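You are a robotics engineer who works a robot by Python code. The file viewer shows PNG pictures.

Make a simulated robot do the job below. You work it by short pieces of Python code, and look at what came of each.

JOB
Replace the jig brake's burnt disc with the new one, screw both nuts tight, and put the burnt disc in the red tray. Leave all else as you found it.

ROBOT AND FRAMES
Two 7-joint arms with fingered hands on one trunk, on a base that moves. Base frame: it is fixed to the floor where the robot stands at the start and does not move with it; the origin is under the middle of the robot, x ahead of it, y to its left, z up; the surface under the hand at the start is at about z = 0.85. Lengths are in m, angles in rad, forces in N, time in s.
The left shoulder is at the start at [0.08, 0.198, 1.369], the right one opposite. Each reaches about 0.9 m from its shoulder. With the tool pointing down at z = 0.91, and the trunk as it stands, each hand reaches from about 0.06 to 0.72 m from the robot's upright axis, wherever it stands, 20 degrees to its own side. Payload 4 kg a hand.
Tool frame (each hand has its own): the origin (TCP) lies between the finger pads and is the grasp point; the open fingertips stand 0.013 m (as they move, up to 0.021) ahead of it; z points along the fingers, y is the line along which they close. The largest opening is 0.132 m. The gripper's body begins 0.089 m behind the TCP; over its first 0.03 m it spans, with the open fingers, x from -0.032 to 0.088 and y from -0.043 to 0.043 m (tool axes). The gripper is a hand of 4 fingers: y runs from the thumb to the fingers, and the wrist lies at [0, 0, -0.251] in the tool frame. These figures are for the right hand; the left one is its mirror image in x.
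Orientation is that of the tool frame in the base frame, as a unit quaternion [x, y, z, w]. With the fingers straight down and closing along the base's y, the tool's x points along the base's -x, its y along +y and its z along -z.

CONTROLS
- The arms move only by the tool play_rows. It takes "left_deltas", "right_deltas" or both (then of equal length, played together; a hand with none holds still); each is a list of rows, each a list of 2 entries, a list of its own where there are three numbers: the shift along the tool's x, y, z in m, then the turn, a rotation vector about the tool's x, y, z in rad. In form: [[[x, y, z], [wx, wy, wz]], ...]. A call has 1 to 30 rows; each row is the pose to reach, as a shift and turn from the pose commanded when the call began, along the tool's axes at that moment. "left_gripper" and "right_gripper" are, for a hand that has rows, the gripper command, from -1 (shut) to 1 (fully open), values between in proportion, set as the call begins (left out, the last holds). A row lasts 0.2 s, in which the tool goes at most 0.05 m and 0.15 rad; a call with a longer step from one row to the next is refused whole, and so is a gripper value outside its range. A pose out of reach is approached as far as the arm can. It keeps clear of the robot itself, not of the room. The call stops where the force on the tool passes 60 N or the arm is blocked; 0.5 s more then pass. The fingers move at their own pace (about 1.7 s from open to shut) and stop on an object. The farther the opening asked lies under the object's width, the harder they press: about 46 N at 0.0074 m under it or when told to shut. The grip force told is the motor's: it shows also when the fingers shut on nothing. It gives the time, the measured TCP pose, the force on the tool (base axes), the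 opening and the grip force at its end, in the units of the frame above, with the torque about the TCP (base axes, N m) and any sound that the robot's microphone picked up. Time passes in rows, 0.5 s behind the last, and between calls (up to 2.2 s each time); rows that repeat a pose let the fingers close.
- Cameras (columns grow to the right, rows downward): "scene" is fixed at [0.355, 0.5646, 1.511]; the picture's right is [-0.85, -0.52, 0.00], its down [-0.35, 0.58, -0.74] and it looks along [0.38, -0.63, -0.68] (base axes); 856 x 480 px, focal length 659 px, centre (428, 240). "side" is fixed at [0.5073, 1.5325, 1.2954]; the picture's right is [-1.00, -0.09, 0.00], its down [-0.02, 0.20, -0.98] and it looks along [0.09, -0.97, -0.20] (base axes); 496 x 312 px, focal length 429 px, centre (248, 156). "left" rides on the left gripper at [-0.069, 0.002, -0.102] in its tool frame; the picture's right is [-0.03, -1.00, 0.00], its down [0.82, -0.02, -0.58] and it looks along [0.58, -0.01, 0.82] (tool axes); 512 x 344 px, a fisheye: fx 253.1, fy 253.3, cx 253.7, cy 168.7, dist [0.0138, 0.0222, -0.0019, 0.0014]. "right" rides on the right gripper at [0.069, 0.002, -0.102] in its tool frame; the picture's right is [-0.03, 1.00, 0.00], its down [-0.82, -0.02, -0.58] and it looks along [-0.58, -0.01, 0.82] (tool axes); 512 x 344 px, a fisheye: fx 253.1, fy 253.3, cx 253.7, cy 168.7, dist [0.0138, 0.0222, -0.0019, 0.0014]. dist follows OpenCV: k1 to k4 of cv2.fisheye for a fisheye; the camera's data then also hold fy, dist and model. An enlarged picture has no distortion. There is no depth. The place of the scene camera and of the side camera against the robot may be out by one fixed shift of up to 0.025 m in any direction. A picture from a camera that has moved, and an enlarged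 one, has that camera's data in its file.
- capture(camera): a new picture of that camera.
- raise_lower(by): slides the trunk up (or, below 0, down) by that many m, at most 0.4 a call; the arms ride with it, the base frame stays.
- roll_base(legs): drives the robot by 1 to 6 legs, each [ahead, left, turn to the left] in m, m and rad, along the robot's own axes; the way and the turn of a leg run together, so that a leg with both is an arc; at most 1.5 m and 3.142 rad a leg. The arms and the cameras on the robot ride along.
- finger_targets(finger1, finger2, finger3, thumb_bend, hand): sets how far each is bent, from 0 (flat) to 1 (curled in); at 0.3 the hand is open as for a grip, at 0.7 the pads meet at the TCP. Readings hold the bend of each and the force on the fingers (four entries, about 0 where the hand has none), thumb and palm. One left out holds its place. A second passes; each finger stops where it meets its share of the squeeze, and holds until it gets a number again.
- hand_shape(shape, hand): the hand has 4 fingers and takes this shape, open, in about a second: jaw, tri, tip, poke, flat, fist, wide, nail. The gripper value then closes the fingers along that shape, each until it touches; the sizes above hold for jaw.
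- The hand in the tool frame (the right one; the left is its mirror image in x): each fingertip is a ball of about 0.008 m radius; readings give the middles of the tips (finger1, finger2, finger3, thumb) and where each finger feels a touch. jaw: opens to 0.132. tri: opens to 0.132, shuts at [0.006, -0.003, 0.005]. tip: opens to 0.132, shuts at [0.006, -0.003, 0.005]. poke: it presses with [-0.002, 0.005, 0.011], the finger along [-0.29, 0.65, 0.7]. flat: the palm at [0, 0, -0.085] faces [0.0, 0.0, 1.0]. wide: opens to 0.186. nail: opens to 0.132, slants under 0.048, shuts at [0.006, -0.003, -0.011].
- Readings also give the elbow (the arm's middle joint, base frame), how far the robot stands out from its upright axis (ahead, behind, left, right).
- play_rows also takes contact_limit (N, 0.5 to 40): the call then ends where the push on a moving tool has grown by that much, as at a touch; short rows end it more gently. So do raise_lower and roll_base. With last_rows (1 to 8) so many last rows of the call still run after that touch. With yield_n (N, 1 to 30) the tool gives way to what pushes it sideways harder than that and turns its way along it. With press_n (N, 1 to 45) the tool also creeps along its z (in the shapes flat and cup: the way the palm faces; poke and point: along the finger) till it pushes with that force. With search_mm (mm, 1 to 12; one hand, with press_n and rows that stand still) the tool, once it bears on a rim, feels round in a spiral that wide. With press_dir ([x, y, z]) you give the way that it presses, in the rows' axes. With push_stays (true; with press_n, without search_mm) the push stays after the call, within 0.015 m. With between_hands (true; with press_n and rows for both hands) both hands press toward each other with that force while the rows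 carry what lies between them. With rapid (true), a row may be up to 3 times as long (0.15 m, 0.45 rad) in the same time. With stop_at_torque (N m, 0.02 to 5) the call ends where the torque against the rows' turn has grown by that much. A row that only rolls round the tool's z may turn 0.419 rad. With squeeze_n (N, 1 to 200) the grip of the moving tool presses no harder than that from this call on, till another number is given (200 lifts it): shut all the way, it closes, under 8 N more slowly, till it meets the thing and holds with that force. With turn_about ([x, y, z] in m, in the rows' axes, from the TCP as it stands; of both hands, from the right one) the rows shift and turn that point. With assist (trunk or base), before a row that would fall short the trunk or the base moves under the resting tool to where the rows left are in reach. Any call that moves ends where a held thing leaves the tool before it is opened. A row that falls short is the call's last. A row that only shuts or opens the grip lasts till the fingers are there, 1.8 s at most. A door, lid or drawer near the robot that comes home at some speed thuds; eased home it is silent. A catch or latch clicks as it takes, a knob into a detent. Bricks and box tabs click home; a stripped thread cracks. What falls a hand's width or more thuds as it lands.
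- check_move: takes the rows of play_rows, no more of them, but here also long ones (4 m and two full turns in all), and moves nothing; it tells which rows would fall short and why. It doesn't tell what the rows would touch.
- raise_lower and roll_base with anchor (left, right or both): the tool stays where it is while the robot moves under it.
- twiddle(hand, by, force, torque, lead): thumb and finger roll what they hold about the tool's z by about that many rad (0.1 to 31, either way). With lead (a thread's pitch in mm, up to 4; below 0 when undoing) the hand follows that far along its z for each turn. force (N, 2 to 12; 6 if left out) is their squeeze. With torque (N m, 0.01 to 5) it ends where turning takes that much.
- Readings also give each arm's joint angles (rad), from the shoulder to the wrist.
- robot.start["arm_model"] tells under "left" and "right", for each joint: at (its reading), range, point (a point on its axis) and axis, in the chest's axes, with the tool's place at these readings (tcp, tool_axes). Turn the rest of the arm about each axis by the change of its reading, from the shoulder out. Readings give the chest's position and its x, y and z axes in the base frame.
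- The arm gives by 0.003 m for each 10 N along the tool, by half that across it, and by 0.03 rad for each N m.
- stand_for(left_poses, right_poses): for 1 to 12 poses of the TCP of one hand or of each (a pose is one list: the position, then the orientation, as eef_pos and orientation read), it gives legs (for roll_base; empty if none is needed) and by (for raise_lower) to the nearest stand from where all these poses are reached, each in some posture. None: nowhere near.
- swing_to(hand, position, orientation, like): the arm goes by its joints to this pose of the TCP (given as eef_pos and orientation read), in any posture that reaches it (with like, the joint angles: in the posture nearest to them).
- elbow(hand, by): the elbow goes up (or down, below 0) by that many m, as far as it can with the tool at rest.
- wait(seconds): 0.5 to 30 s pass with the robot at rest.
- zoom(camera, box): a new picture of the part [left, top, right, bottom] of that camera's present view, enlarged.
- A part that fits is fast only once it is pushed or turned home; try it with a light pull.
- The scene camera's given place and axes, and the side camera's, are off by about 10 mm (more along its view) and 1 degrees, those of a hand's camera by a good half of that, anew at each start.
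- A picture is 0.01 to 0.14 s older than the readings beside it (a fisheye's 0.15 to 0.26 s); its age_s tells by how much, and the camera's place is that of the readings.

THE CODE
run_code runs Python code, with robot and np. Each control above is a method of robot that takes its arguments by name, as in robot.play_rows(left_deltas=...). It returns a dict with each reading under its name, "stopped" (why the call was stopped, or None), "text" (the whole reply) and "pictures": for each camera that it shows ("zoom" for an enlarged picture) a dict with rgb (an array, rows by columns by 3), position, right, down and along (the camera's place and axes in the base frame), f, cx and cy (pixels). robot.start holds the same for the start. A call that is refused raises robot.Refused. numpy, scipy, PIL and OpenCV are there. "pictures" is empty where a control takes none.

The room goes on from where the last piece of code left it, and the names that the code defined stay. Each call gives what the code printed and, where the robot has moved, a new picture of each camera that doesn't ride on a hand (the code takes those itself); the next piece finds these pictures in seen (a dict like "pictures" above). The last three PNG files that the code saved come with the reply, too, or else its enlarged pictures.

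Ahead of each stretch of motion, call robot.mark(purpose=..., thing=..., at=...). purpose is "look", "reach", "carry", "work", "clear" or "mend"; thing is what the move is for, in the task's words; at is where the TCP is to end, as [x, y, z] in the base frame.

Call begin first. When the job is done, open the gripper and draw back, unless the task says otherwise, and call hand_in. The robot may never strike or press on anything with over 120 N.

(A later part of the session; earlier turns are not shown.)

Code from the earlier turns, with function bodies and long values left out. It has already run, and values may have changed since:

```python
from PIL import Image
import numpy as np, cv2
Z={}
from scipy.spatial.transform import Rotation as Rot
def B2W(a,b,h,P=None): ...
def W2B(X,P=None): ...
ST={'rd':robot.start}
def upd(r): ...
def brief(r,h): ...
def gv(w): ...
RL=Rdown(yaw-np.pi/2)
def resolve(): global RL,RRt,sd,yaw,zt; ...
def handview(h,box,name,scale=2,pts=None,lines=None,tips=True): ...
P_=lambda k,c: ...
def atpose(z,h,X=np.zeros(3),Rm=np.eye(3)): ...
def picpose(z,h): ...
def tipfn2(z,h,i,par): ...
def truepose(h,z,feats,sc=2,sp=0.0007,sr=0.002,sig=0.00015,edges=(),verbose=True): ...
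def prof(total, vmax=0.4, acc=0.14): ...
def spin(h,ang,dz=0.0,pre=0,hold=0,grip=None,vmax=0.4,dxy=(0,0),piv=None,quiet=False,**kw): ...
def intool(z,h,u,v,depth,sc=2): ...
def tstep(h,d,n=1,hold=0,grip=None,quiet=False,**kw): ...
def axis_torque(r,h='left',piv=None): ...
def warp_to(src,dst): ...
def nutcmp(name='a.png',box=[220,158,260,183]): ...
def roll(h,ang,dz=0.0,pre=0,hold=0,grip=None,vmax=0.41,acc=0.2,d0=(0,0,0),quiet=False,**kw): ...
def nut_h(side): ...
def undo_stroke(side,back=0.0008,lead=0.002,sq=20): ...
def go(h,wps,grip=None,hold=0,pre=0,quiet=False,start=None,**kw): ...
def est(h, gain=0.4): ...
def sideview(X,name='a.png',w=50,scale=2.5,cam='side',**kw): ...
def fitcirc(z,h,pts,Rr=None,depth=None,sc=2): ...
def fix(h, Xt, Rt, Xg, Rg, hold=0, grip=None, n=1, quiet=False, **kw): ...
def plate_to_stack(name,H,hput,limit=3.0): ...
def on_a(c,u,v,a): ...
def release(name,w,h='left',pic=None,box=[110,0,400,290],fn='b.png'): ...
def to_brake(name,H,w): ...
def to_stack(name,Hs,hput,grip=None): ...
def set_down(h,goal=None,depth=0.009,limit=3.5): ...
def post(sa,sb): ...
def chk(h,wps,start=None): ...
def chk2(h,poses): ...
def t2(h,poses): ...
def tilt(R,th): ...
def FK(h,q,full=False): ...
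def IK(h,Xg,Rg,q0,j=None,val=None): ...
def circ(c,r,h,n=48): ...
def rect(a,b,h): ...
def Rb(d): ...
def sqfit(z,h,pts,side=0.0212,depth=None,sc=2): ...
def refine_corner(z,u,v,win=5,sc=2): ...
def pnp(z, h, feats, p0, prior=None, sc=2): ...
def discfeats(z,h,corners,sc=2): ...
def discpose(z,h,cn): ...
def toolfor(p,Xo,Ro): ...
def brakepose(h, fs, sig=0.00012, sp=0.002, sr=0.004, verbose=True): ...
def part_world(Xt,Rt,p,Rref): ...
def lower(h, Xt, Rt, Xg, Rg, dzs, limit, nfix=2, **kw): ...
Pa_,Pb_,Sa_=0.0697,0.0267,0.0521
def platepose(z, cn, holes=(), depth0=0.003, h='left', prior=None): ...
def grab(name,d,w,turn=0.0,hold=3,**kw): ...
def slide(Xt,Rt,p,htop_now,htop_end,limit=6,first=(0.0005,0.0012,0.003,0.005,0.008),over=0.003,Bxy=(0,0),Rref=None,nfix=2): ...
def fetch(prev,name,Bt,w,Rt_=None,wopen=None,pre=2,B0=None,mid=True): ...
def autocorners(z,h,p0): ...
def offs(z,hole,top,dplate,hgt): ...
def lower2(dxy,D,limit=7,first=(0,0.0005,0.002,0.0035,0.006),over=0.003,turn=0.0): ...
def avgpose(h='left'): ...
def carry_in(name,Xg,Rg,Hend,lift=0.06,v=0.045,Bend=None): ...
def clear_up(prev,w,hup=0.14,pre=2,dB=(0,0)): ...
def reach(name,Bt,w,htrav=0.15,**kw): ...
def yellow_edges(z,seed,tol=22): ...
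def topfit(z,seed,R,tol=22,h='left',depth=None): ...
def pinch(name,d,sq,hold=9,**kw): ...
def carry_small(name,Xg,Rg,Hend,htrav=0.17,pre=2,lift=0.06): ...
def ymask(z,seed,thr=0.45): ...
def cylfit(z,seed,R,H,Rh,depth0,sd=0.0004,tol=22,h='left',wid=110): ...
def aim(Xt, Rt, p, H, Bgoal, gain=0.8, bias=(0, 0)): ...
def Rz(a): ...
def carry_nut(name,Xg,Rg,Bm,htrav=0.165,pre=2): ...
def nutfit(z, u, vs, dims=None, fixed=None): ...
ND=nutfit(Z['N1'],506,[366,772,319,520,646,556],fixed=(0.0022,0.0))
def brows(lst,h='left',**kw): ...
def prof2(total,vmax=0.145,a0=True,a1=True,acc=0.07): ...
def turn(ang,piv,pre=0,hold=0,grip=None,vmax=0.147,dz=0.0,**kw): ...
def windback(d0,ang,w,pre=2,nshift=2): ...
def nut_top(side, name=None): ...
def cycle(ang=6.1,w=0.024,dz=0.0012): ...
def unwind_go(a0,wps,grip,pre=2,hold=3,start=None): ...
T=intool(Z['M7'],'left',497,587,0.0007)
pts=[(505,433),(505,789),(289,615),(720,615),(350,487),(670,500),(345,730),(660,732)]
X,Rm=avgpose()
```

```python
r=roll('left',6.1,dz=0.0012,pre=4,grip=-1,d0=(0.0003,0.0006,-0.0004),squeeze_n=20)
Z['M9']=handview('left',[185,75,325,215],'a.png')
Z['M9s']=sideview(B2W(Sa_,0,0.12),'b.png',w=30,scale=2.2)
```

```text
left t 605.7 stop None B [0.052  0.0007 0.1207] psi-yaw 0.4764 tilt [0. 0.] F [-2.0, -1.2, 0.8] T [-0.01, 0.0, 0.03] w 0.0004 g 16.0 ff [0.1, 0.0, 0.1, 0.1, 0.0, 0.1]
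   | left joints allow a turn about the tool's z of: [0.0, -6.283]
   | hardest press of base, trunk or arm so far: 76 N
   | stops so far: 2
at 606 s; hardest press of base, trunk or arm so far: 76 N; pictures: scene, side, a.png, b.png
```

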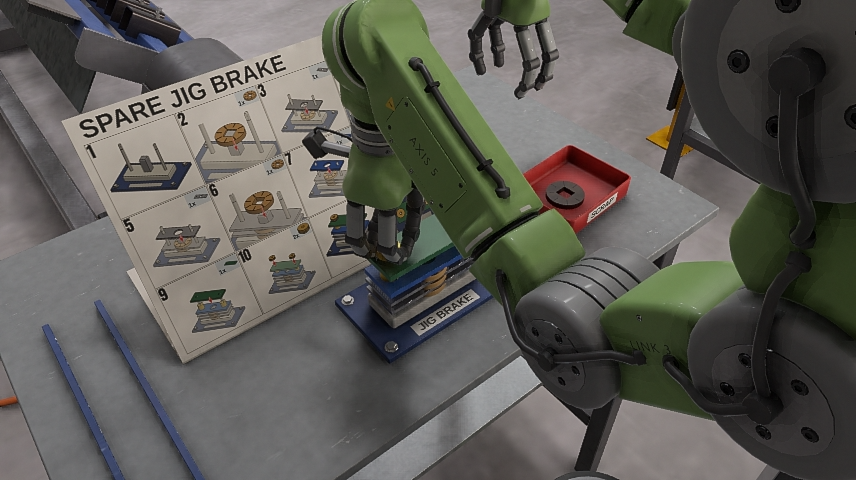

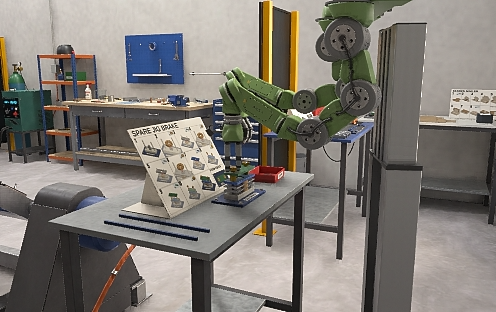

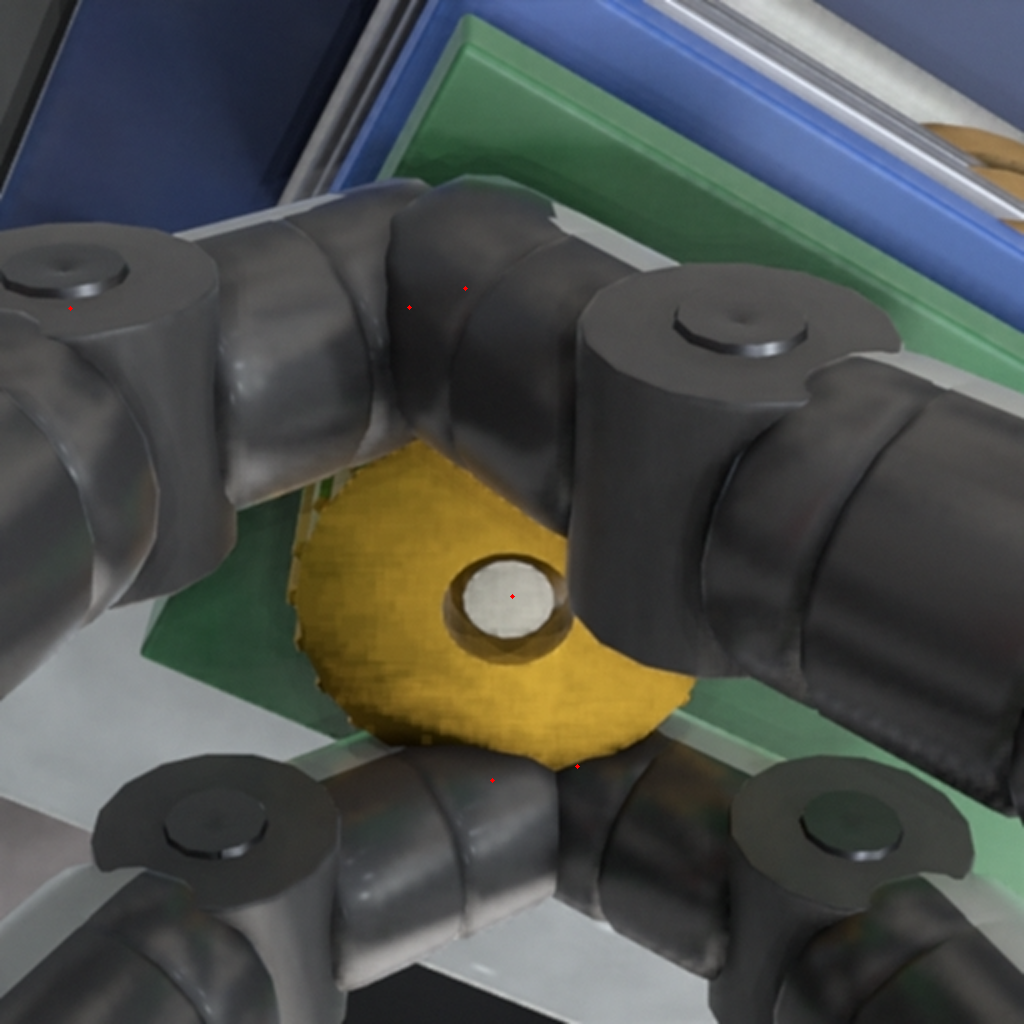

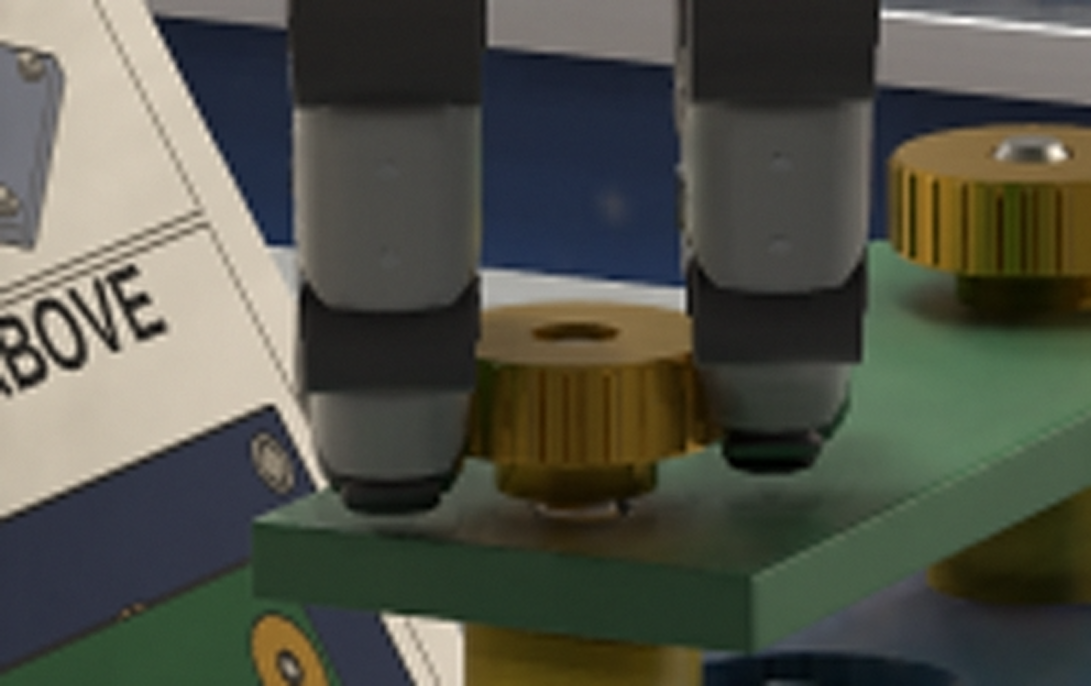

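```python
ims=[Z[k]['rgb'] for k in ['N7','N8','N9','M9']]
print([i.shape for i in ims])
Image.fromarray(np.vstack([np.hstack(ims[:2]),np.hstack(ims[2:])])).save('a.png')
z,w=nutcmp('b.png')
print(ST['rd']['text'])
```

```text
[(512, 512, 3), (512, 512, 3), (512, 512, 3), (512, 512, 3)]
px per mm (x2) 7.103078121049236
time: 605.7
left_eef_pos: [0.6827, 0.1195, 0.9714]
left_orientation: [-0.068, 0.998, 0.0, 0.0]
left_force: [-2.0, -1.2, 0.8]
left_ft_torque: [-0.01, 0.0, 0.03]
left_grip_width: 0.0004
left_grasp_force: 16.0
left_shape: tip
left_bend: [0.7, 0.73, 0.71, 0.7]
left_finger forces: [0.1, 0.0, 0.1, 0.1, 0.0, 0.1]
left_fingertips: [[-0.0172, 0.0073, 0.0058], [0.0177, 0.0013, 0.0027], [0.018, -0.005, 0.0049], [-0.0203, 0.0038, 0.0015]]
left_joint angles: [-0.37, -0.279, 0.944, 1.4, 1.316, -2.882, -2.892]
left_elbow: [0.4163, 0.2234, 1.1074]
right_eef_pos: [0.7136, -0.2422, 1.0102]
right_orientation: [-0.576, 0.817, -0.002, 0.0]
right_force: [-0.2, 0.6, 0.3]
right_ft_torque: [-0.02, 0.02, 0.04]
right_grip_width: 0.0663
right_grasp_force: 0.0
right_shape: jaw
right_bend: [0.5, 0.5, 0.5, 0.5]
right_finger forces: [0.1, 0.0, 0.0, 0.1, 0.1, 0.1]
right_fingertips: [[0.018, 0.0414, 0.0046], [-0.0182, 0.0404, 0.0053], [-0.018, -0.0408, 0.0039], [0.0189, -0.0411, 0.0049]]
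right_joint angles: [0.267, -0.44, 1.497, 0.902, 2.103, 2.566, -0.956]
right_elbow: [0.4267, -0.1672, 1.1789]
left joints allow a turn about the tool's z of: [0.0, -6.283]
trunk travel left (down, up): [-0.787, 0.053]
robot x, y, heading: [0.2527, 0.0545, 0.001]
stands out: [0.532, 0.275, 0.285, 0.393]
chest position: [0.2569, 0.0542, 1.38]
chest axes: [[1.0, 0.0031, -0.0013], [-0.0031, 1.0, 0.0008], [0.0013, -0.0008, 1.0]]
hardest press of base, trunk or arm so far: 76 N
stops so far: 2
at 606 s; hardest press of base, trunk or arm so far: 76 N; pictures: a.png, b.png
```

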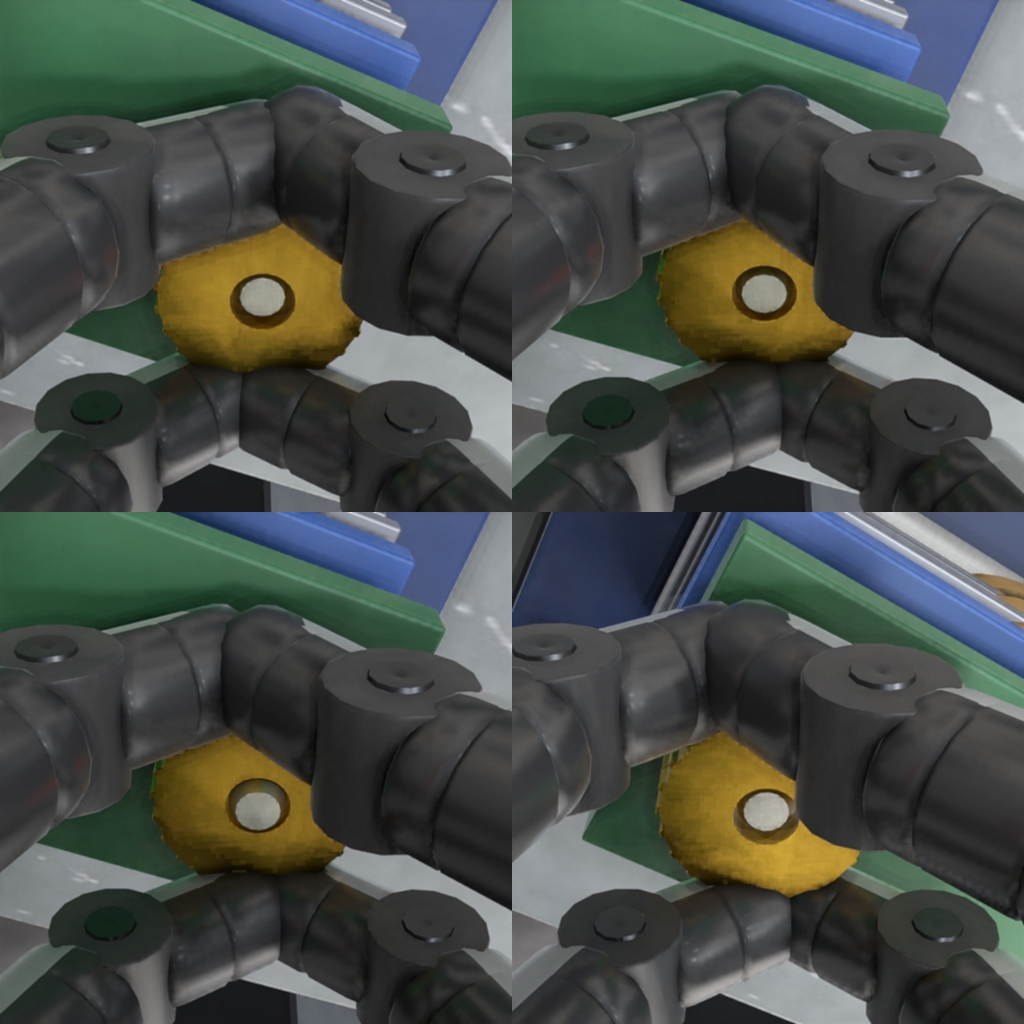

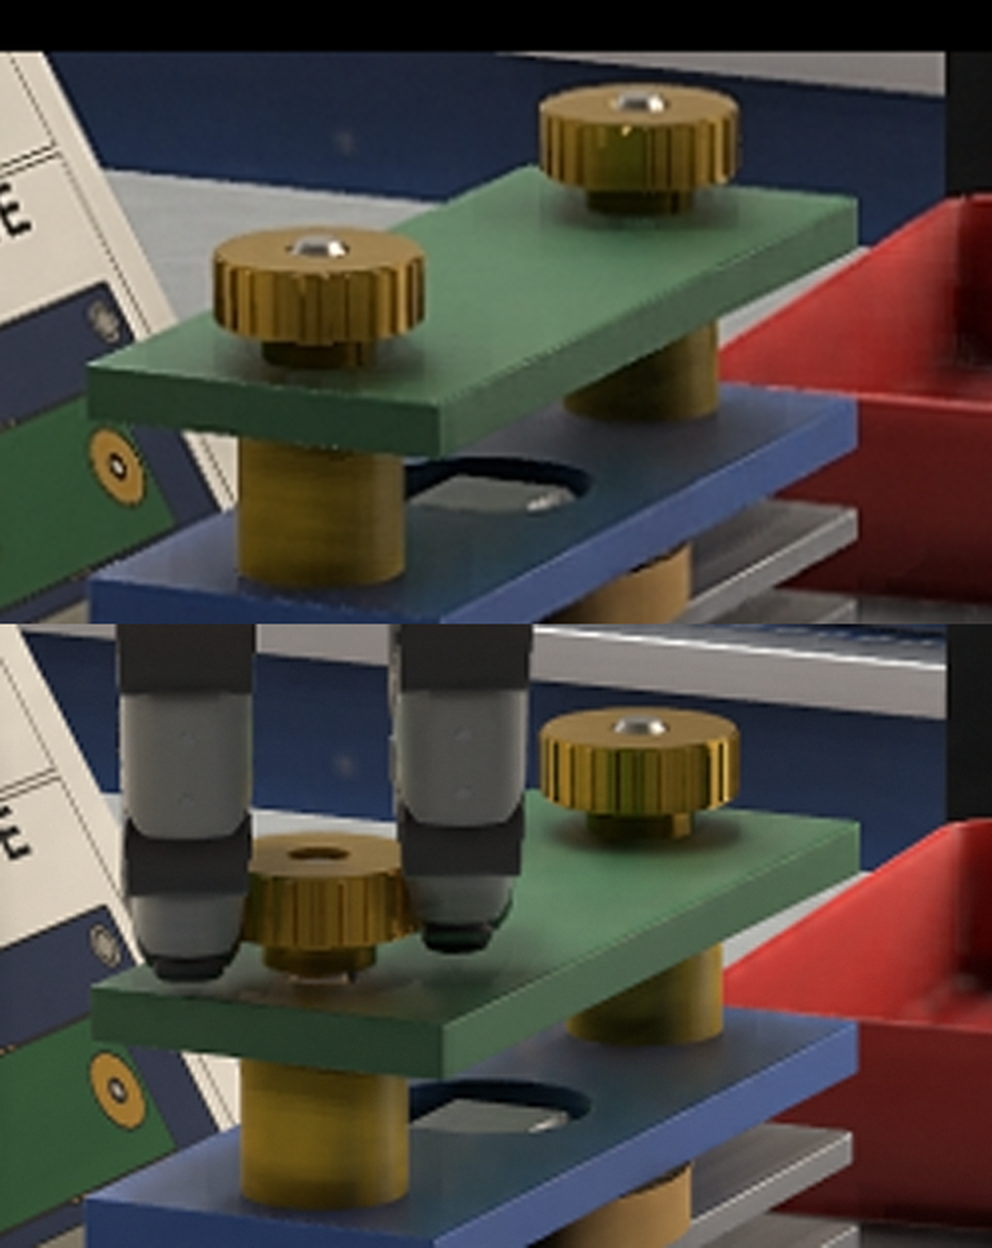

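```python
r=cycle()
Z['M10']=handview('left',[185,75,325,215],'a.png')
z,w=nutcmp('b.png')
```

```text
left t 616.0 stop None B [0.0534 0.0008 0.1189] psi-yaw 0.4784 tilt [ 0.0001 -0.002 ] F [1.7, 0.0, 0.3] T [-0.06, 0.0, 0.06] w 0.0001 g 19.9 ff [0.0, 0.0, 0.0, 0.1, 0.0, 0.1]
   | left joints allow a turn about the tool's z of: [0.0, -6.283]
   | hardest press of base, trunk or arm so far: 76 N
   | stops so far: 2
px per mm (x2) 7.103078121049236
at 616 s; hardest press of base, trunk or arm so far: 76 N; pictures: scene, side, a.png, b.png
```

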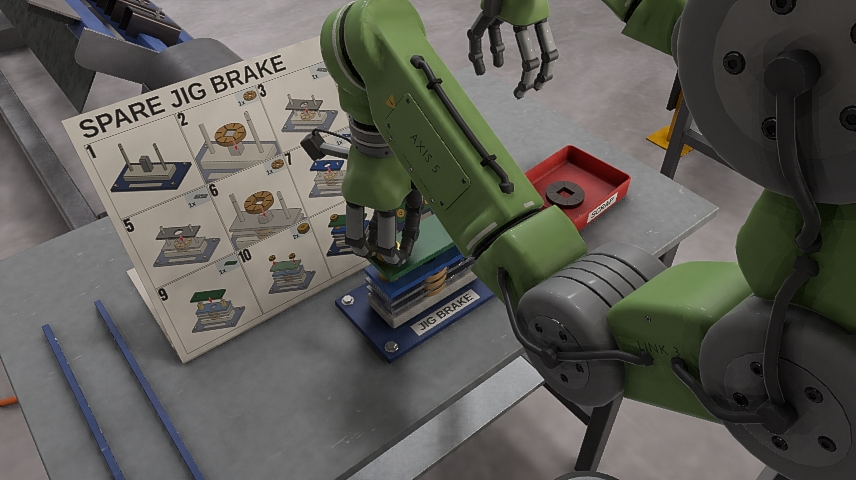

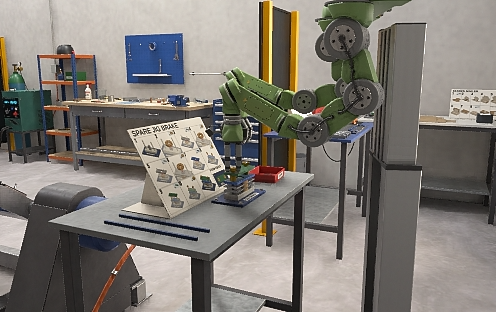

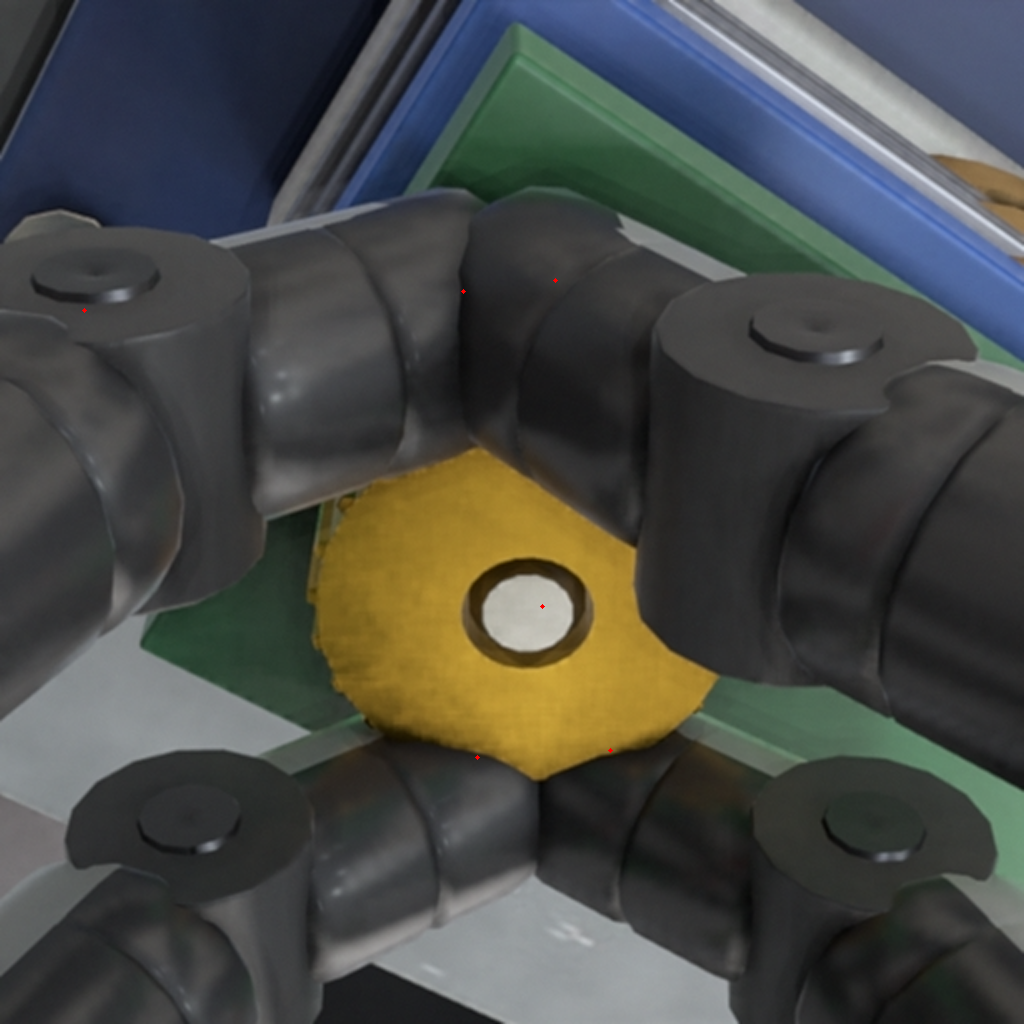

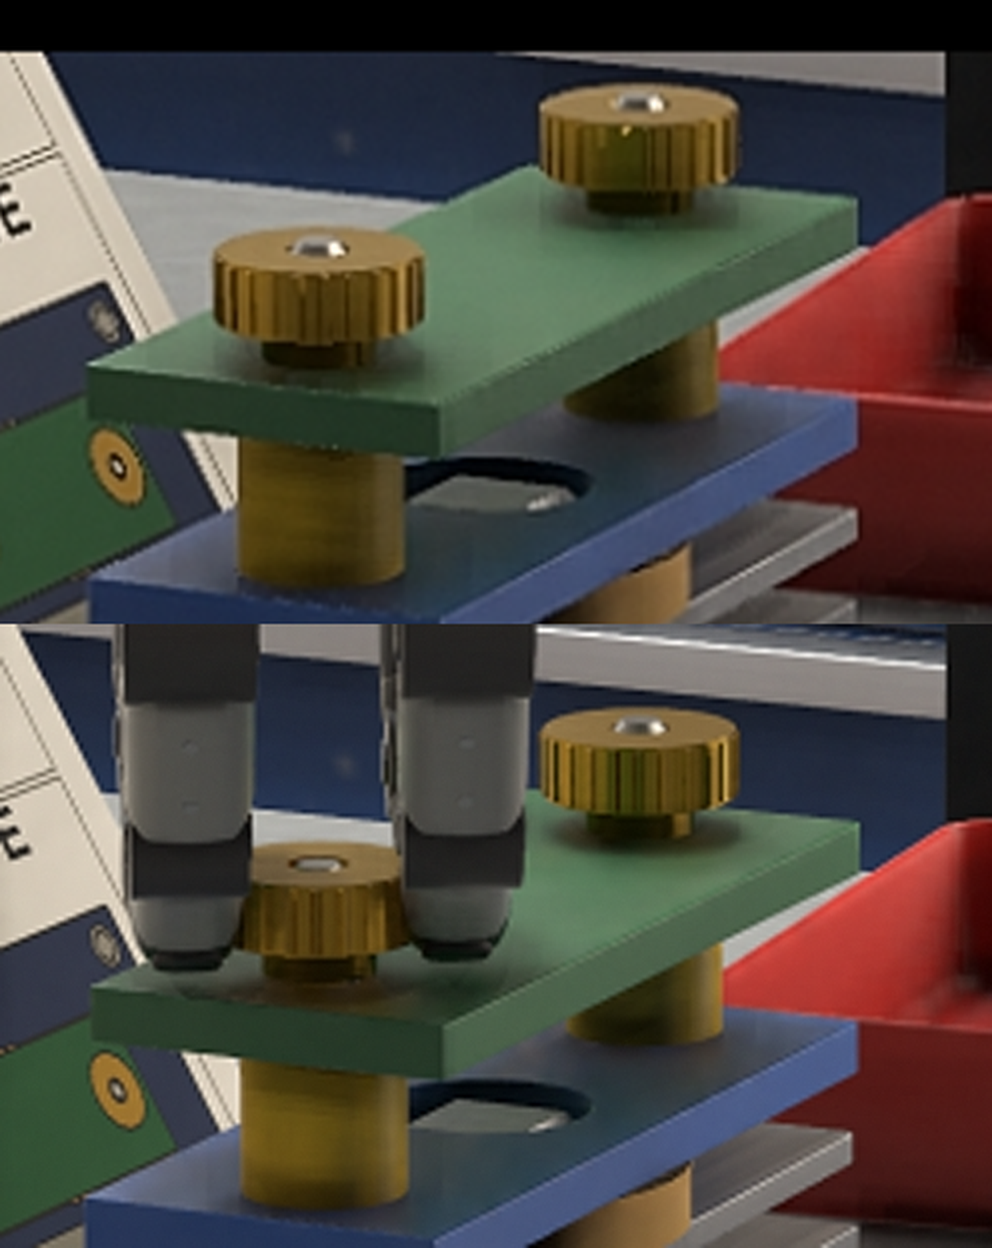

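```python
r=roll('left',-6.1,dz=-0.0017,pre=2,grip=gv(0.024),quiet=True); assert not r['stopped'],r['stopped']
r=roll('left',6.1,dz=0.0012,pre=3,hold=2,grip=-1,squeeze_n=20)
Z['M11']=handview('left',[185,75,325,215],'a.png')
z,w=nutcmp('b.png')
```

```text
left t 626.6 stop None B [ 0.0531 -0.0008  0.1222] psi-yaw 0.4784 tilt [ 0.0041 -0.0017] F [1.3, 0.2, 0.6] T [0.02, -0.03, 0.03] w 0.0 g 13.8 ff [0.1, 0.0, 0.1, 0.0, 0.0, 0.0]
   | left joints allow a turn about the tool's z of: [0.0, -6.283]
   | hardest press of base, trunk or arm so far: 76 N
   | stops so far: 2
px per mm (x2) 7.103078121049236
at 627 s; hardest press of base, trunk or arm so far: 76 N; pictures: scene, side, a.png, b.png
```

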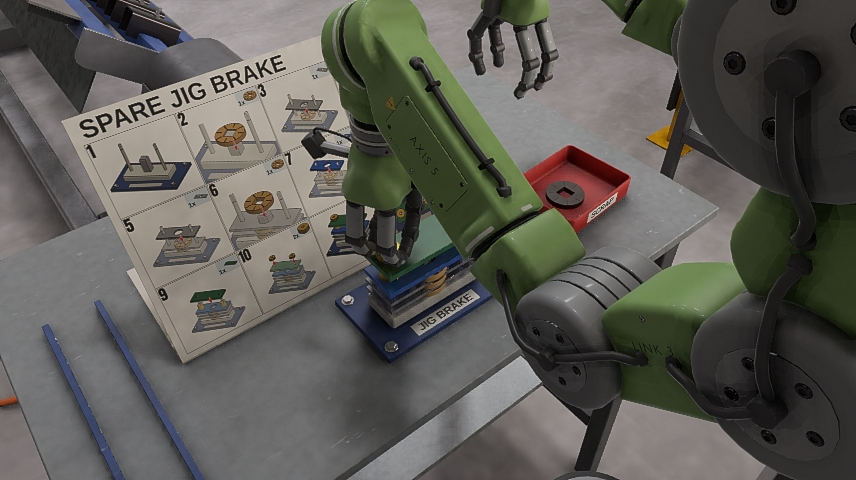

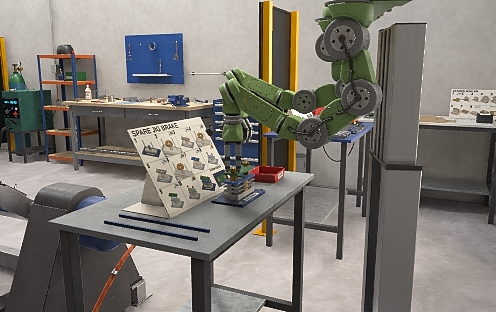

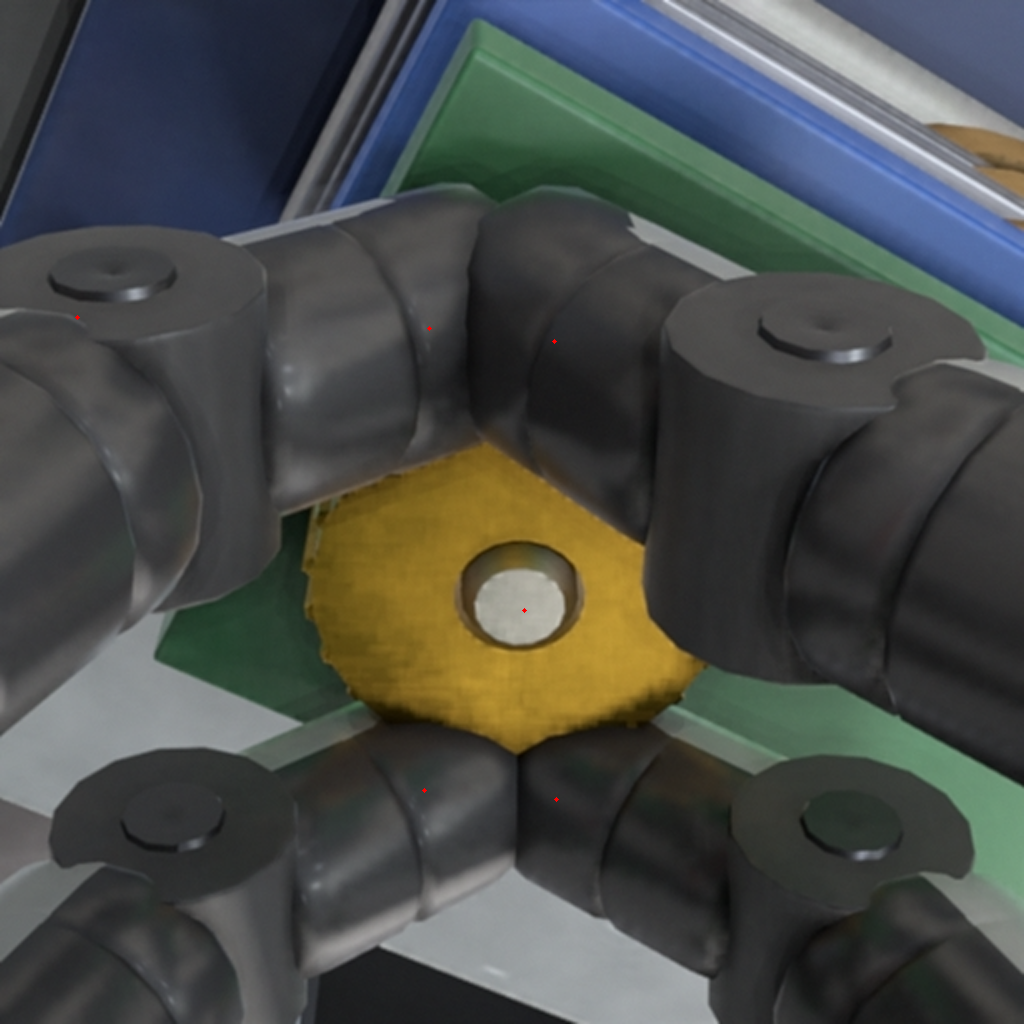

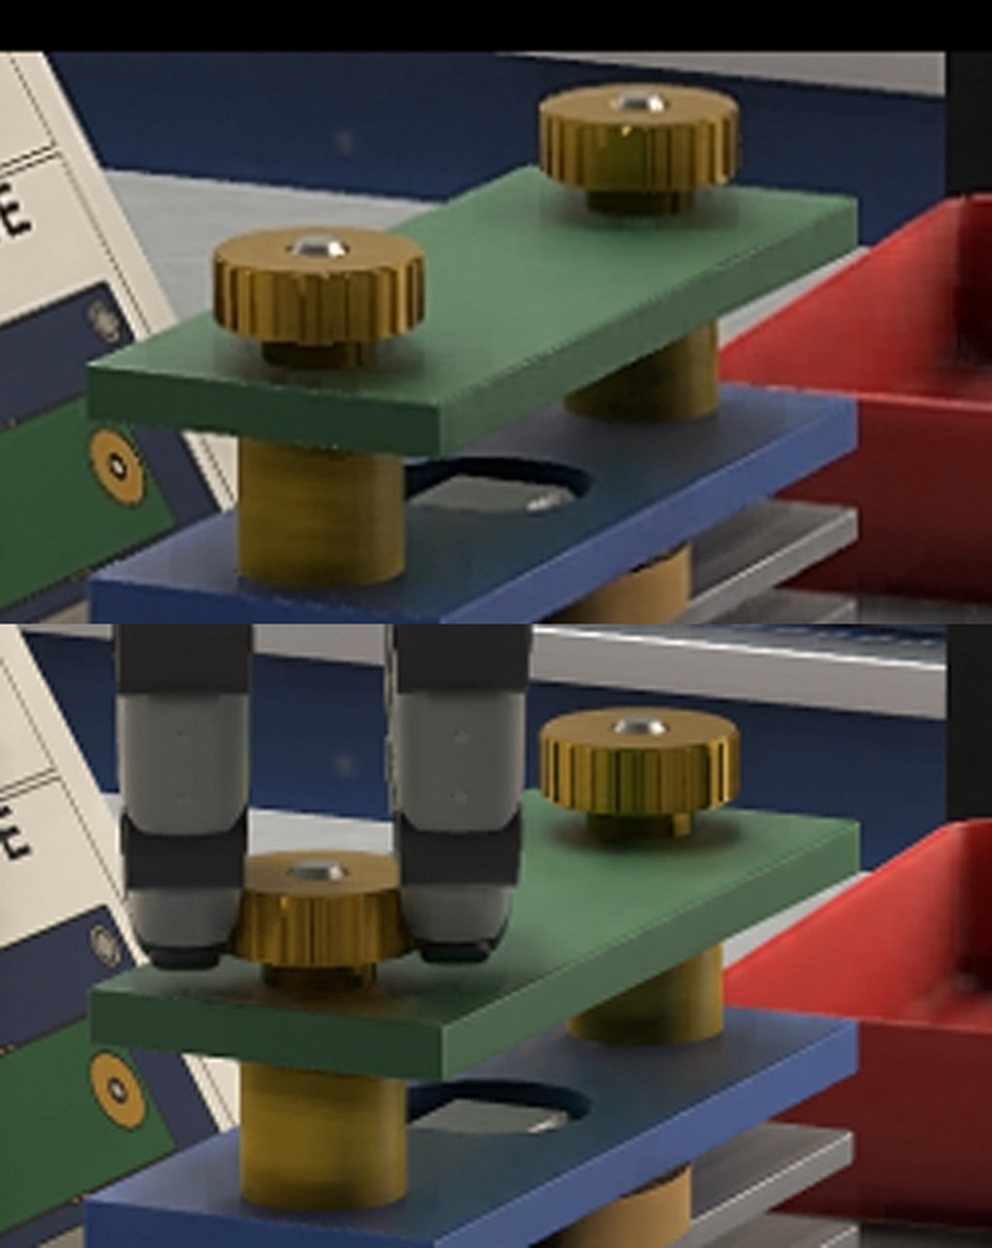

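```python
X0,R0=avgpose(); print(W2B(X0))
T=intool(Z['M11'],'left',520,595,0.002); print(T)
ang=-4.2
d=np.array([T[0],T[1],0])+Rz(ang)@np.array([0.018,0,0]); d[2]=0.0005
print('end',W2B(X0+R0@d), Rot.from_matrix(RL.T@R0@Rz(ang)).as_rotvec())
rs=[[[0,0,0],[0,0,0]]]*2
v=np.array([0.2,0.38]+[0.41]*7+[0.3]); v=v/v.sum()*(abs(ang)-0.36)
print(v.max())
for t in np.cumsum(v): rs.append([[0,0,0],[0,0,float(-t)]])
for f,e in [(0.3,0.215),(0.7,0.08),(1,0)]: rs.append([list(map(float,d*f)),[0,0,float(ang+e)]])
rs+=[rs[-1]]*2
t=robot.check_move(left_deltas=rs)['text']; print(t[:300])
assert 'every row' in t
robot.mark(purpose='reach',thing='left nut',at=list(map(float,X0+R0@d)))
r=upd(robot.play_rows(left_deltas=rs,left_gripper=gv(0.042))); brief(r,'left')
Z['T0']=handview('left',[185,45,325,185],'a.png')
Z['T0s']=sideview(B2W(Sa_,0,0.12),'b.png',w=30,scale=2.2)
```

```text
[ 0.053  -0.0003  0.1214]
[ 0.0003 -0.0003  0.002 ]
end [0.0706 0.0001 0.1209] [-0.0042 -0.0003  0.0318]
0.41984
every row is in reach
left fingertips at the last pose, as now bent (base frame): [[0.687, 0.118, 0.967], [0.7, 0.151, 0.966], [0.691, 0.155, 0.966], [0.68, 0.119, 0.969]]
Traceback (most recent call last):
  File "code189", line 15, in <module>
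    r=upd(robot.play_rows(left_deltas=rs,left_gripper=gv(0.042))); brief(r,'left')
          ~~~~~~~~~~~~~~~^^^^^^^^^^^^^^^^^^^^^^^^^^^^^^^^^^^^^^^
Refused: row 6 steps farther than a row can; nothing moved
at 627 s; hardest press of base, trunk or arm so far: 76 N; pictures: scene, side, 809_zoom.png
```

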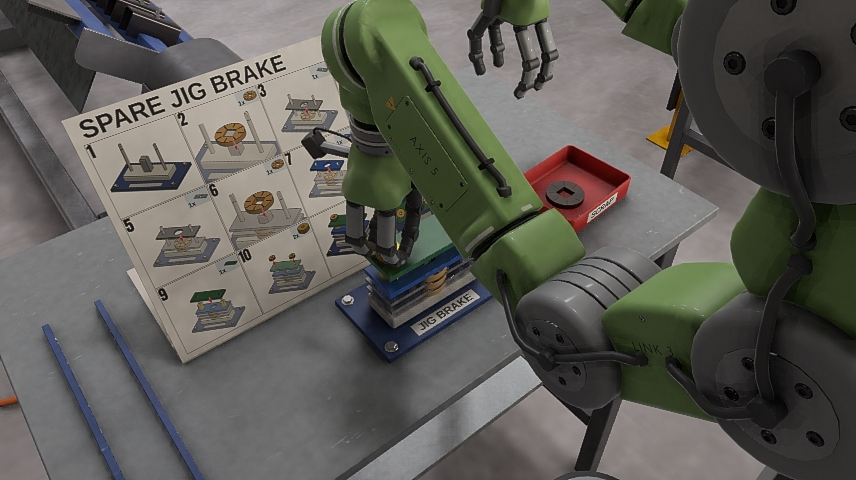

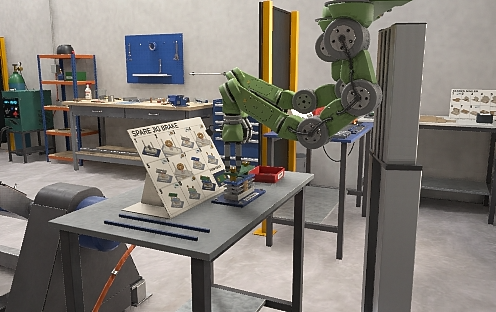

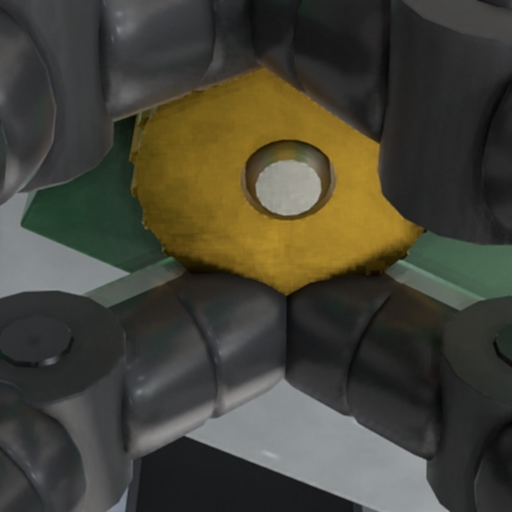

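```python
rs=[[[0,0,0],[0,0,0]]]*2
v=np.array([0.25,0.41]+[0.41]*7+[0.33]); v=v/v.sum()*(abs(ang)-0.36); print(v.max())
for t in np.cumsum(v): rs.append([[0,0,0],[0,0,float(-t)]])
for f,e in [(0.3,0.215),(0.7,0.08),(1,0)]: rs.append([list(map(float,d*f)),[0,0,float(ang+e)]])
rs+=[rs[-1]]*2
robot.mark(purpose='reach',thing='left nut',at=list(map(float,X0+R0@d)))
r=upd(robot.play_rows(left_deltas=rs,left_gripper=gv(0.042))); brief(r,'left')
Z['T0']=handview('left',[185,45,325,185],'a.png')
Z['T0s']=sideview(B2W(Sa_,0,0.12),'b.png',w=30,scale=2.2)
```

```text
0.4078756476683938
left t 630.7 stop None B [0.0709 0.0012 0.1192] psi-yaw -1.603 tilt [0.0005 0.0028] F [0.2, -0.5, 1.1] T [-0.01, -0.03, 0.02] w 0.0425 g 0.1 ff [0.0, 0.0, 0.0, 0.1, 0.0, 0.0]
   | left joints allow a turn about the tool's z of: [4.189, -2.269]
   | hardest press of base, trunk or arm so far: 76 N
   | stops so far: 2
at 631 s; hardest press of base, trunk or arm so far: 76 N; pictures: scene, side, a.png, b.png
```

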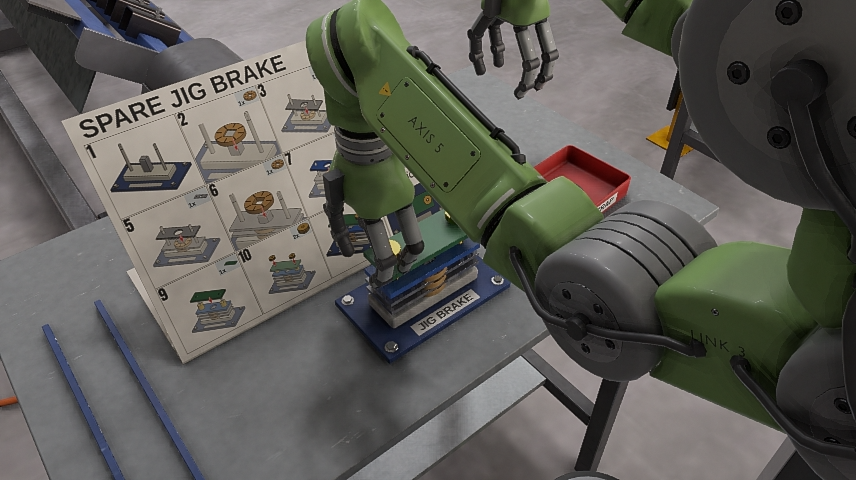

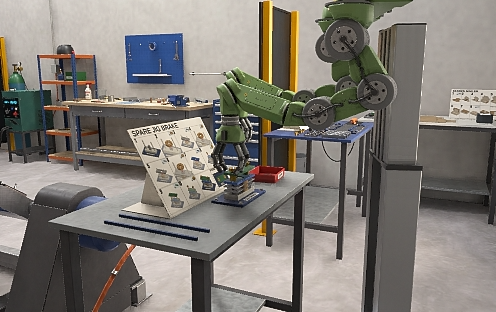

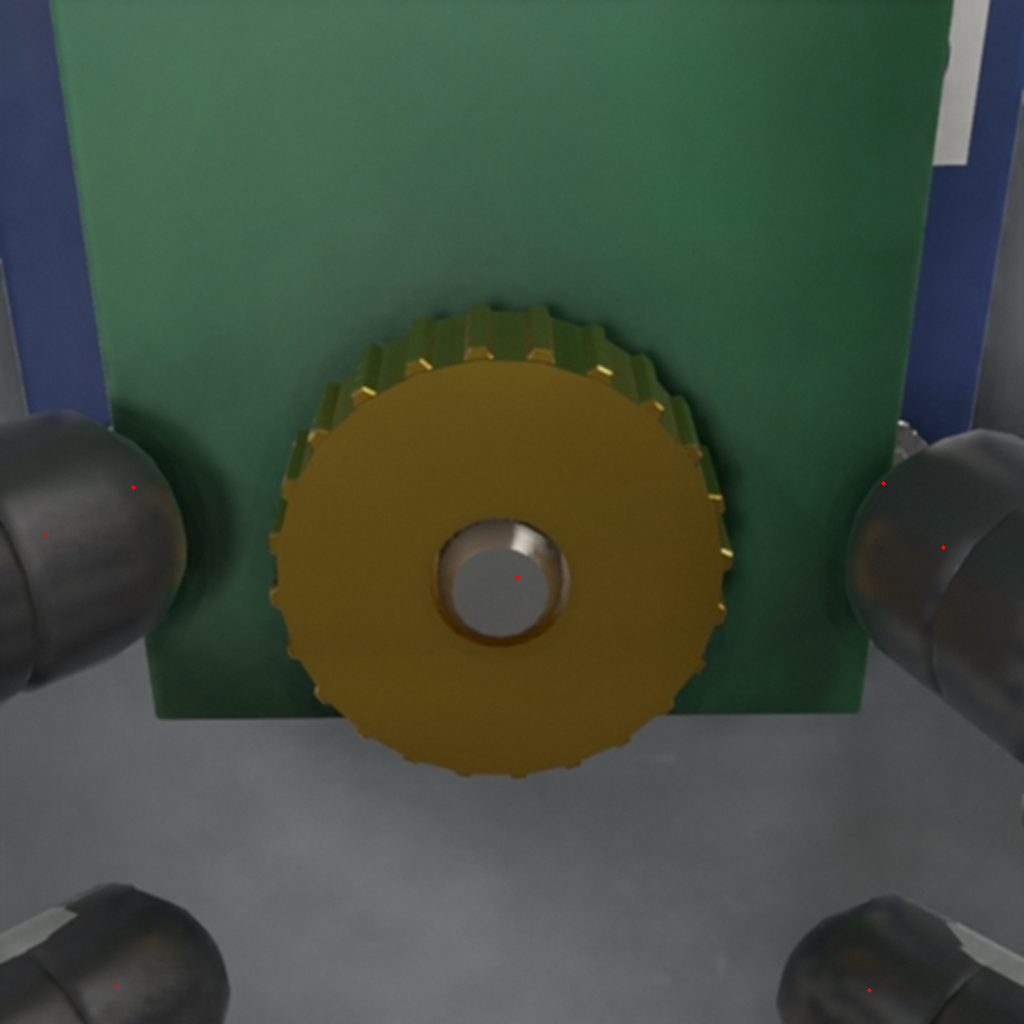

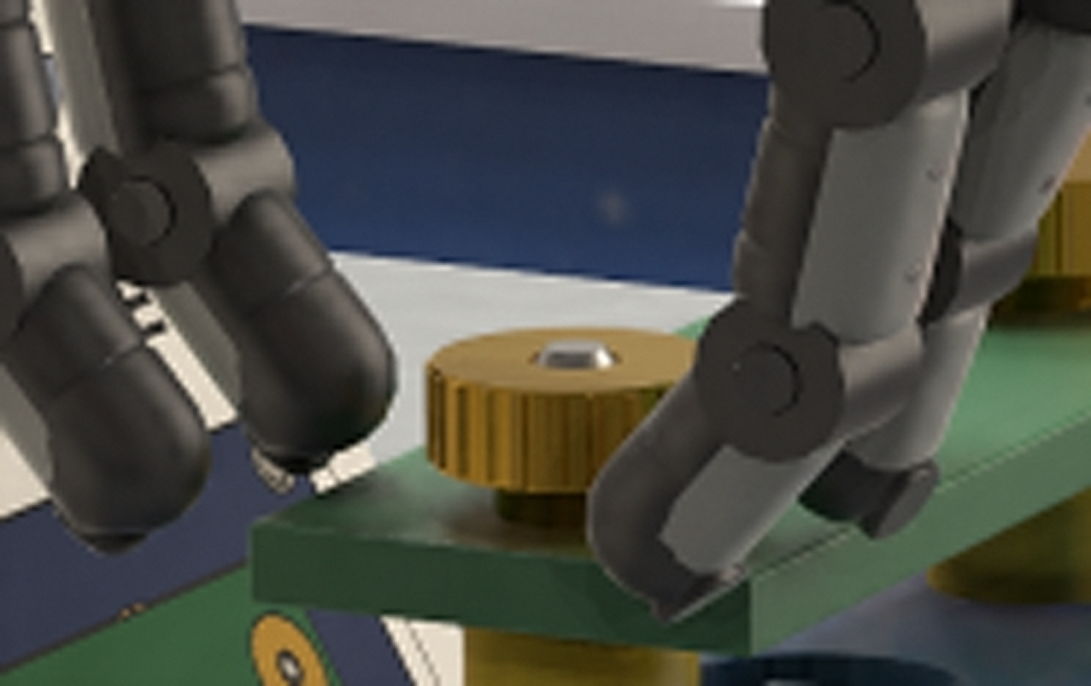

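```python
p=nutfit(Z['T0'],502,[360,774,310,518,646,None],ND)
print(intool(Z['T0'],'left',501,582,p[1]), intool(Z['T0'],'left',518,581,p[1]))
X0,R0=avgpose(); print(W2B(X0)); print(ST['rd']['left_fingertips'])
```

```text
nut [-0.0182 -0.0002 -0.0147] [ 0.2  0.1 -0.  -0.3  0.1]
[-0.0182  0.0015 -0.0002] [-0.0183  0.0004 -0.0002]
[0.0709 0.0006 0.1194]
[[-0.0185, 0.0295, 0.0043], [0.0182, 0.0289, 0.0045], [0.0175, -0.0291, 0.0049], [-0.0188, -0.0283, 0.0051]]
at 631 s; hardest press of base, trunk or arm so far: 76 N; pictures: 817_zoom.png
```

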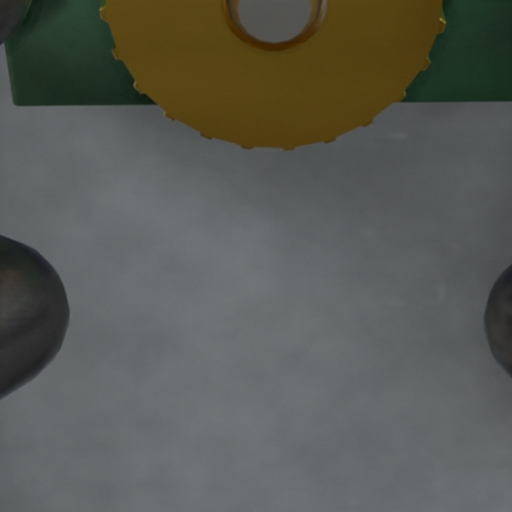

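```python
r=pinch('left nut',(-0.0001,0.0011,-0.0012),10,hold=5)
Z['T1']=handview('left',[185,45,325,185],'a.png')
Z['T1s']=sideview(B2W(Sa_,0,0.12),'b.png',w=30,scale=2.2)
axis_torque(r)
```

```text
left t 632.4 stop None B [0.0715 0.0015 0.1203] psi-yaw -1.603 tilt [0.0044 0.0006] F [0.4, -0.2, 0.4] T [-0.01, 0.01, 0.02] w 0.0205 g 0.0 ff [0.1, 0.0, 0.1, 0.1, 0.0, 0.0]
   | left joints allow a turn about the tool's z of: [4.189, -2.269]
   | hardest press of base, trunk or arm so far: 76 N
   | stops so far: 2
  torque about stud 0.012 F tool [-0.   0.4 -0.4]
at 633 s; hardest press of base, trunk or arm so far: 76 N; pictures: scene, side, a.png, b.png
```

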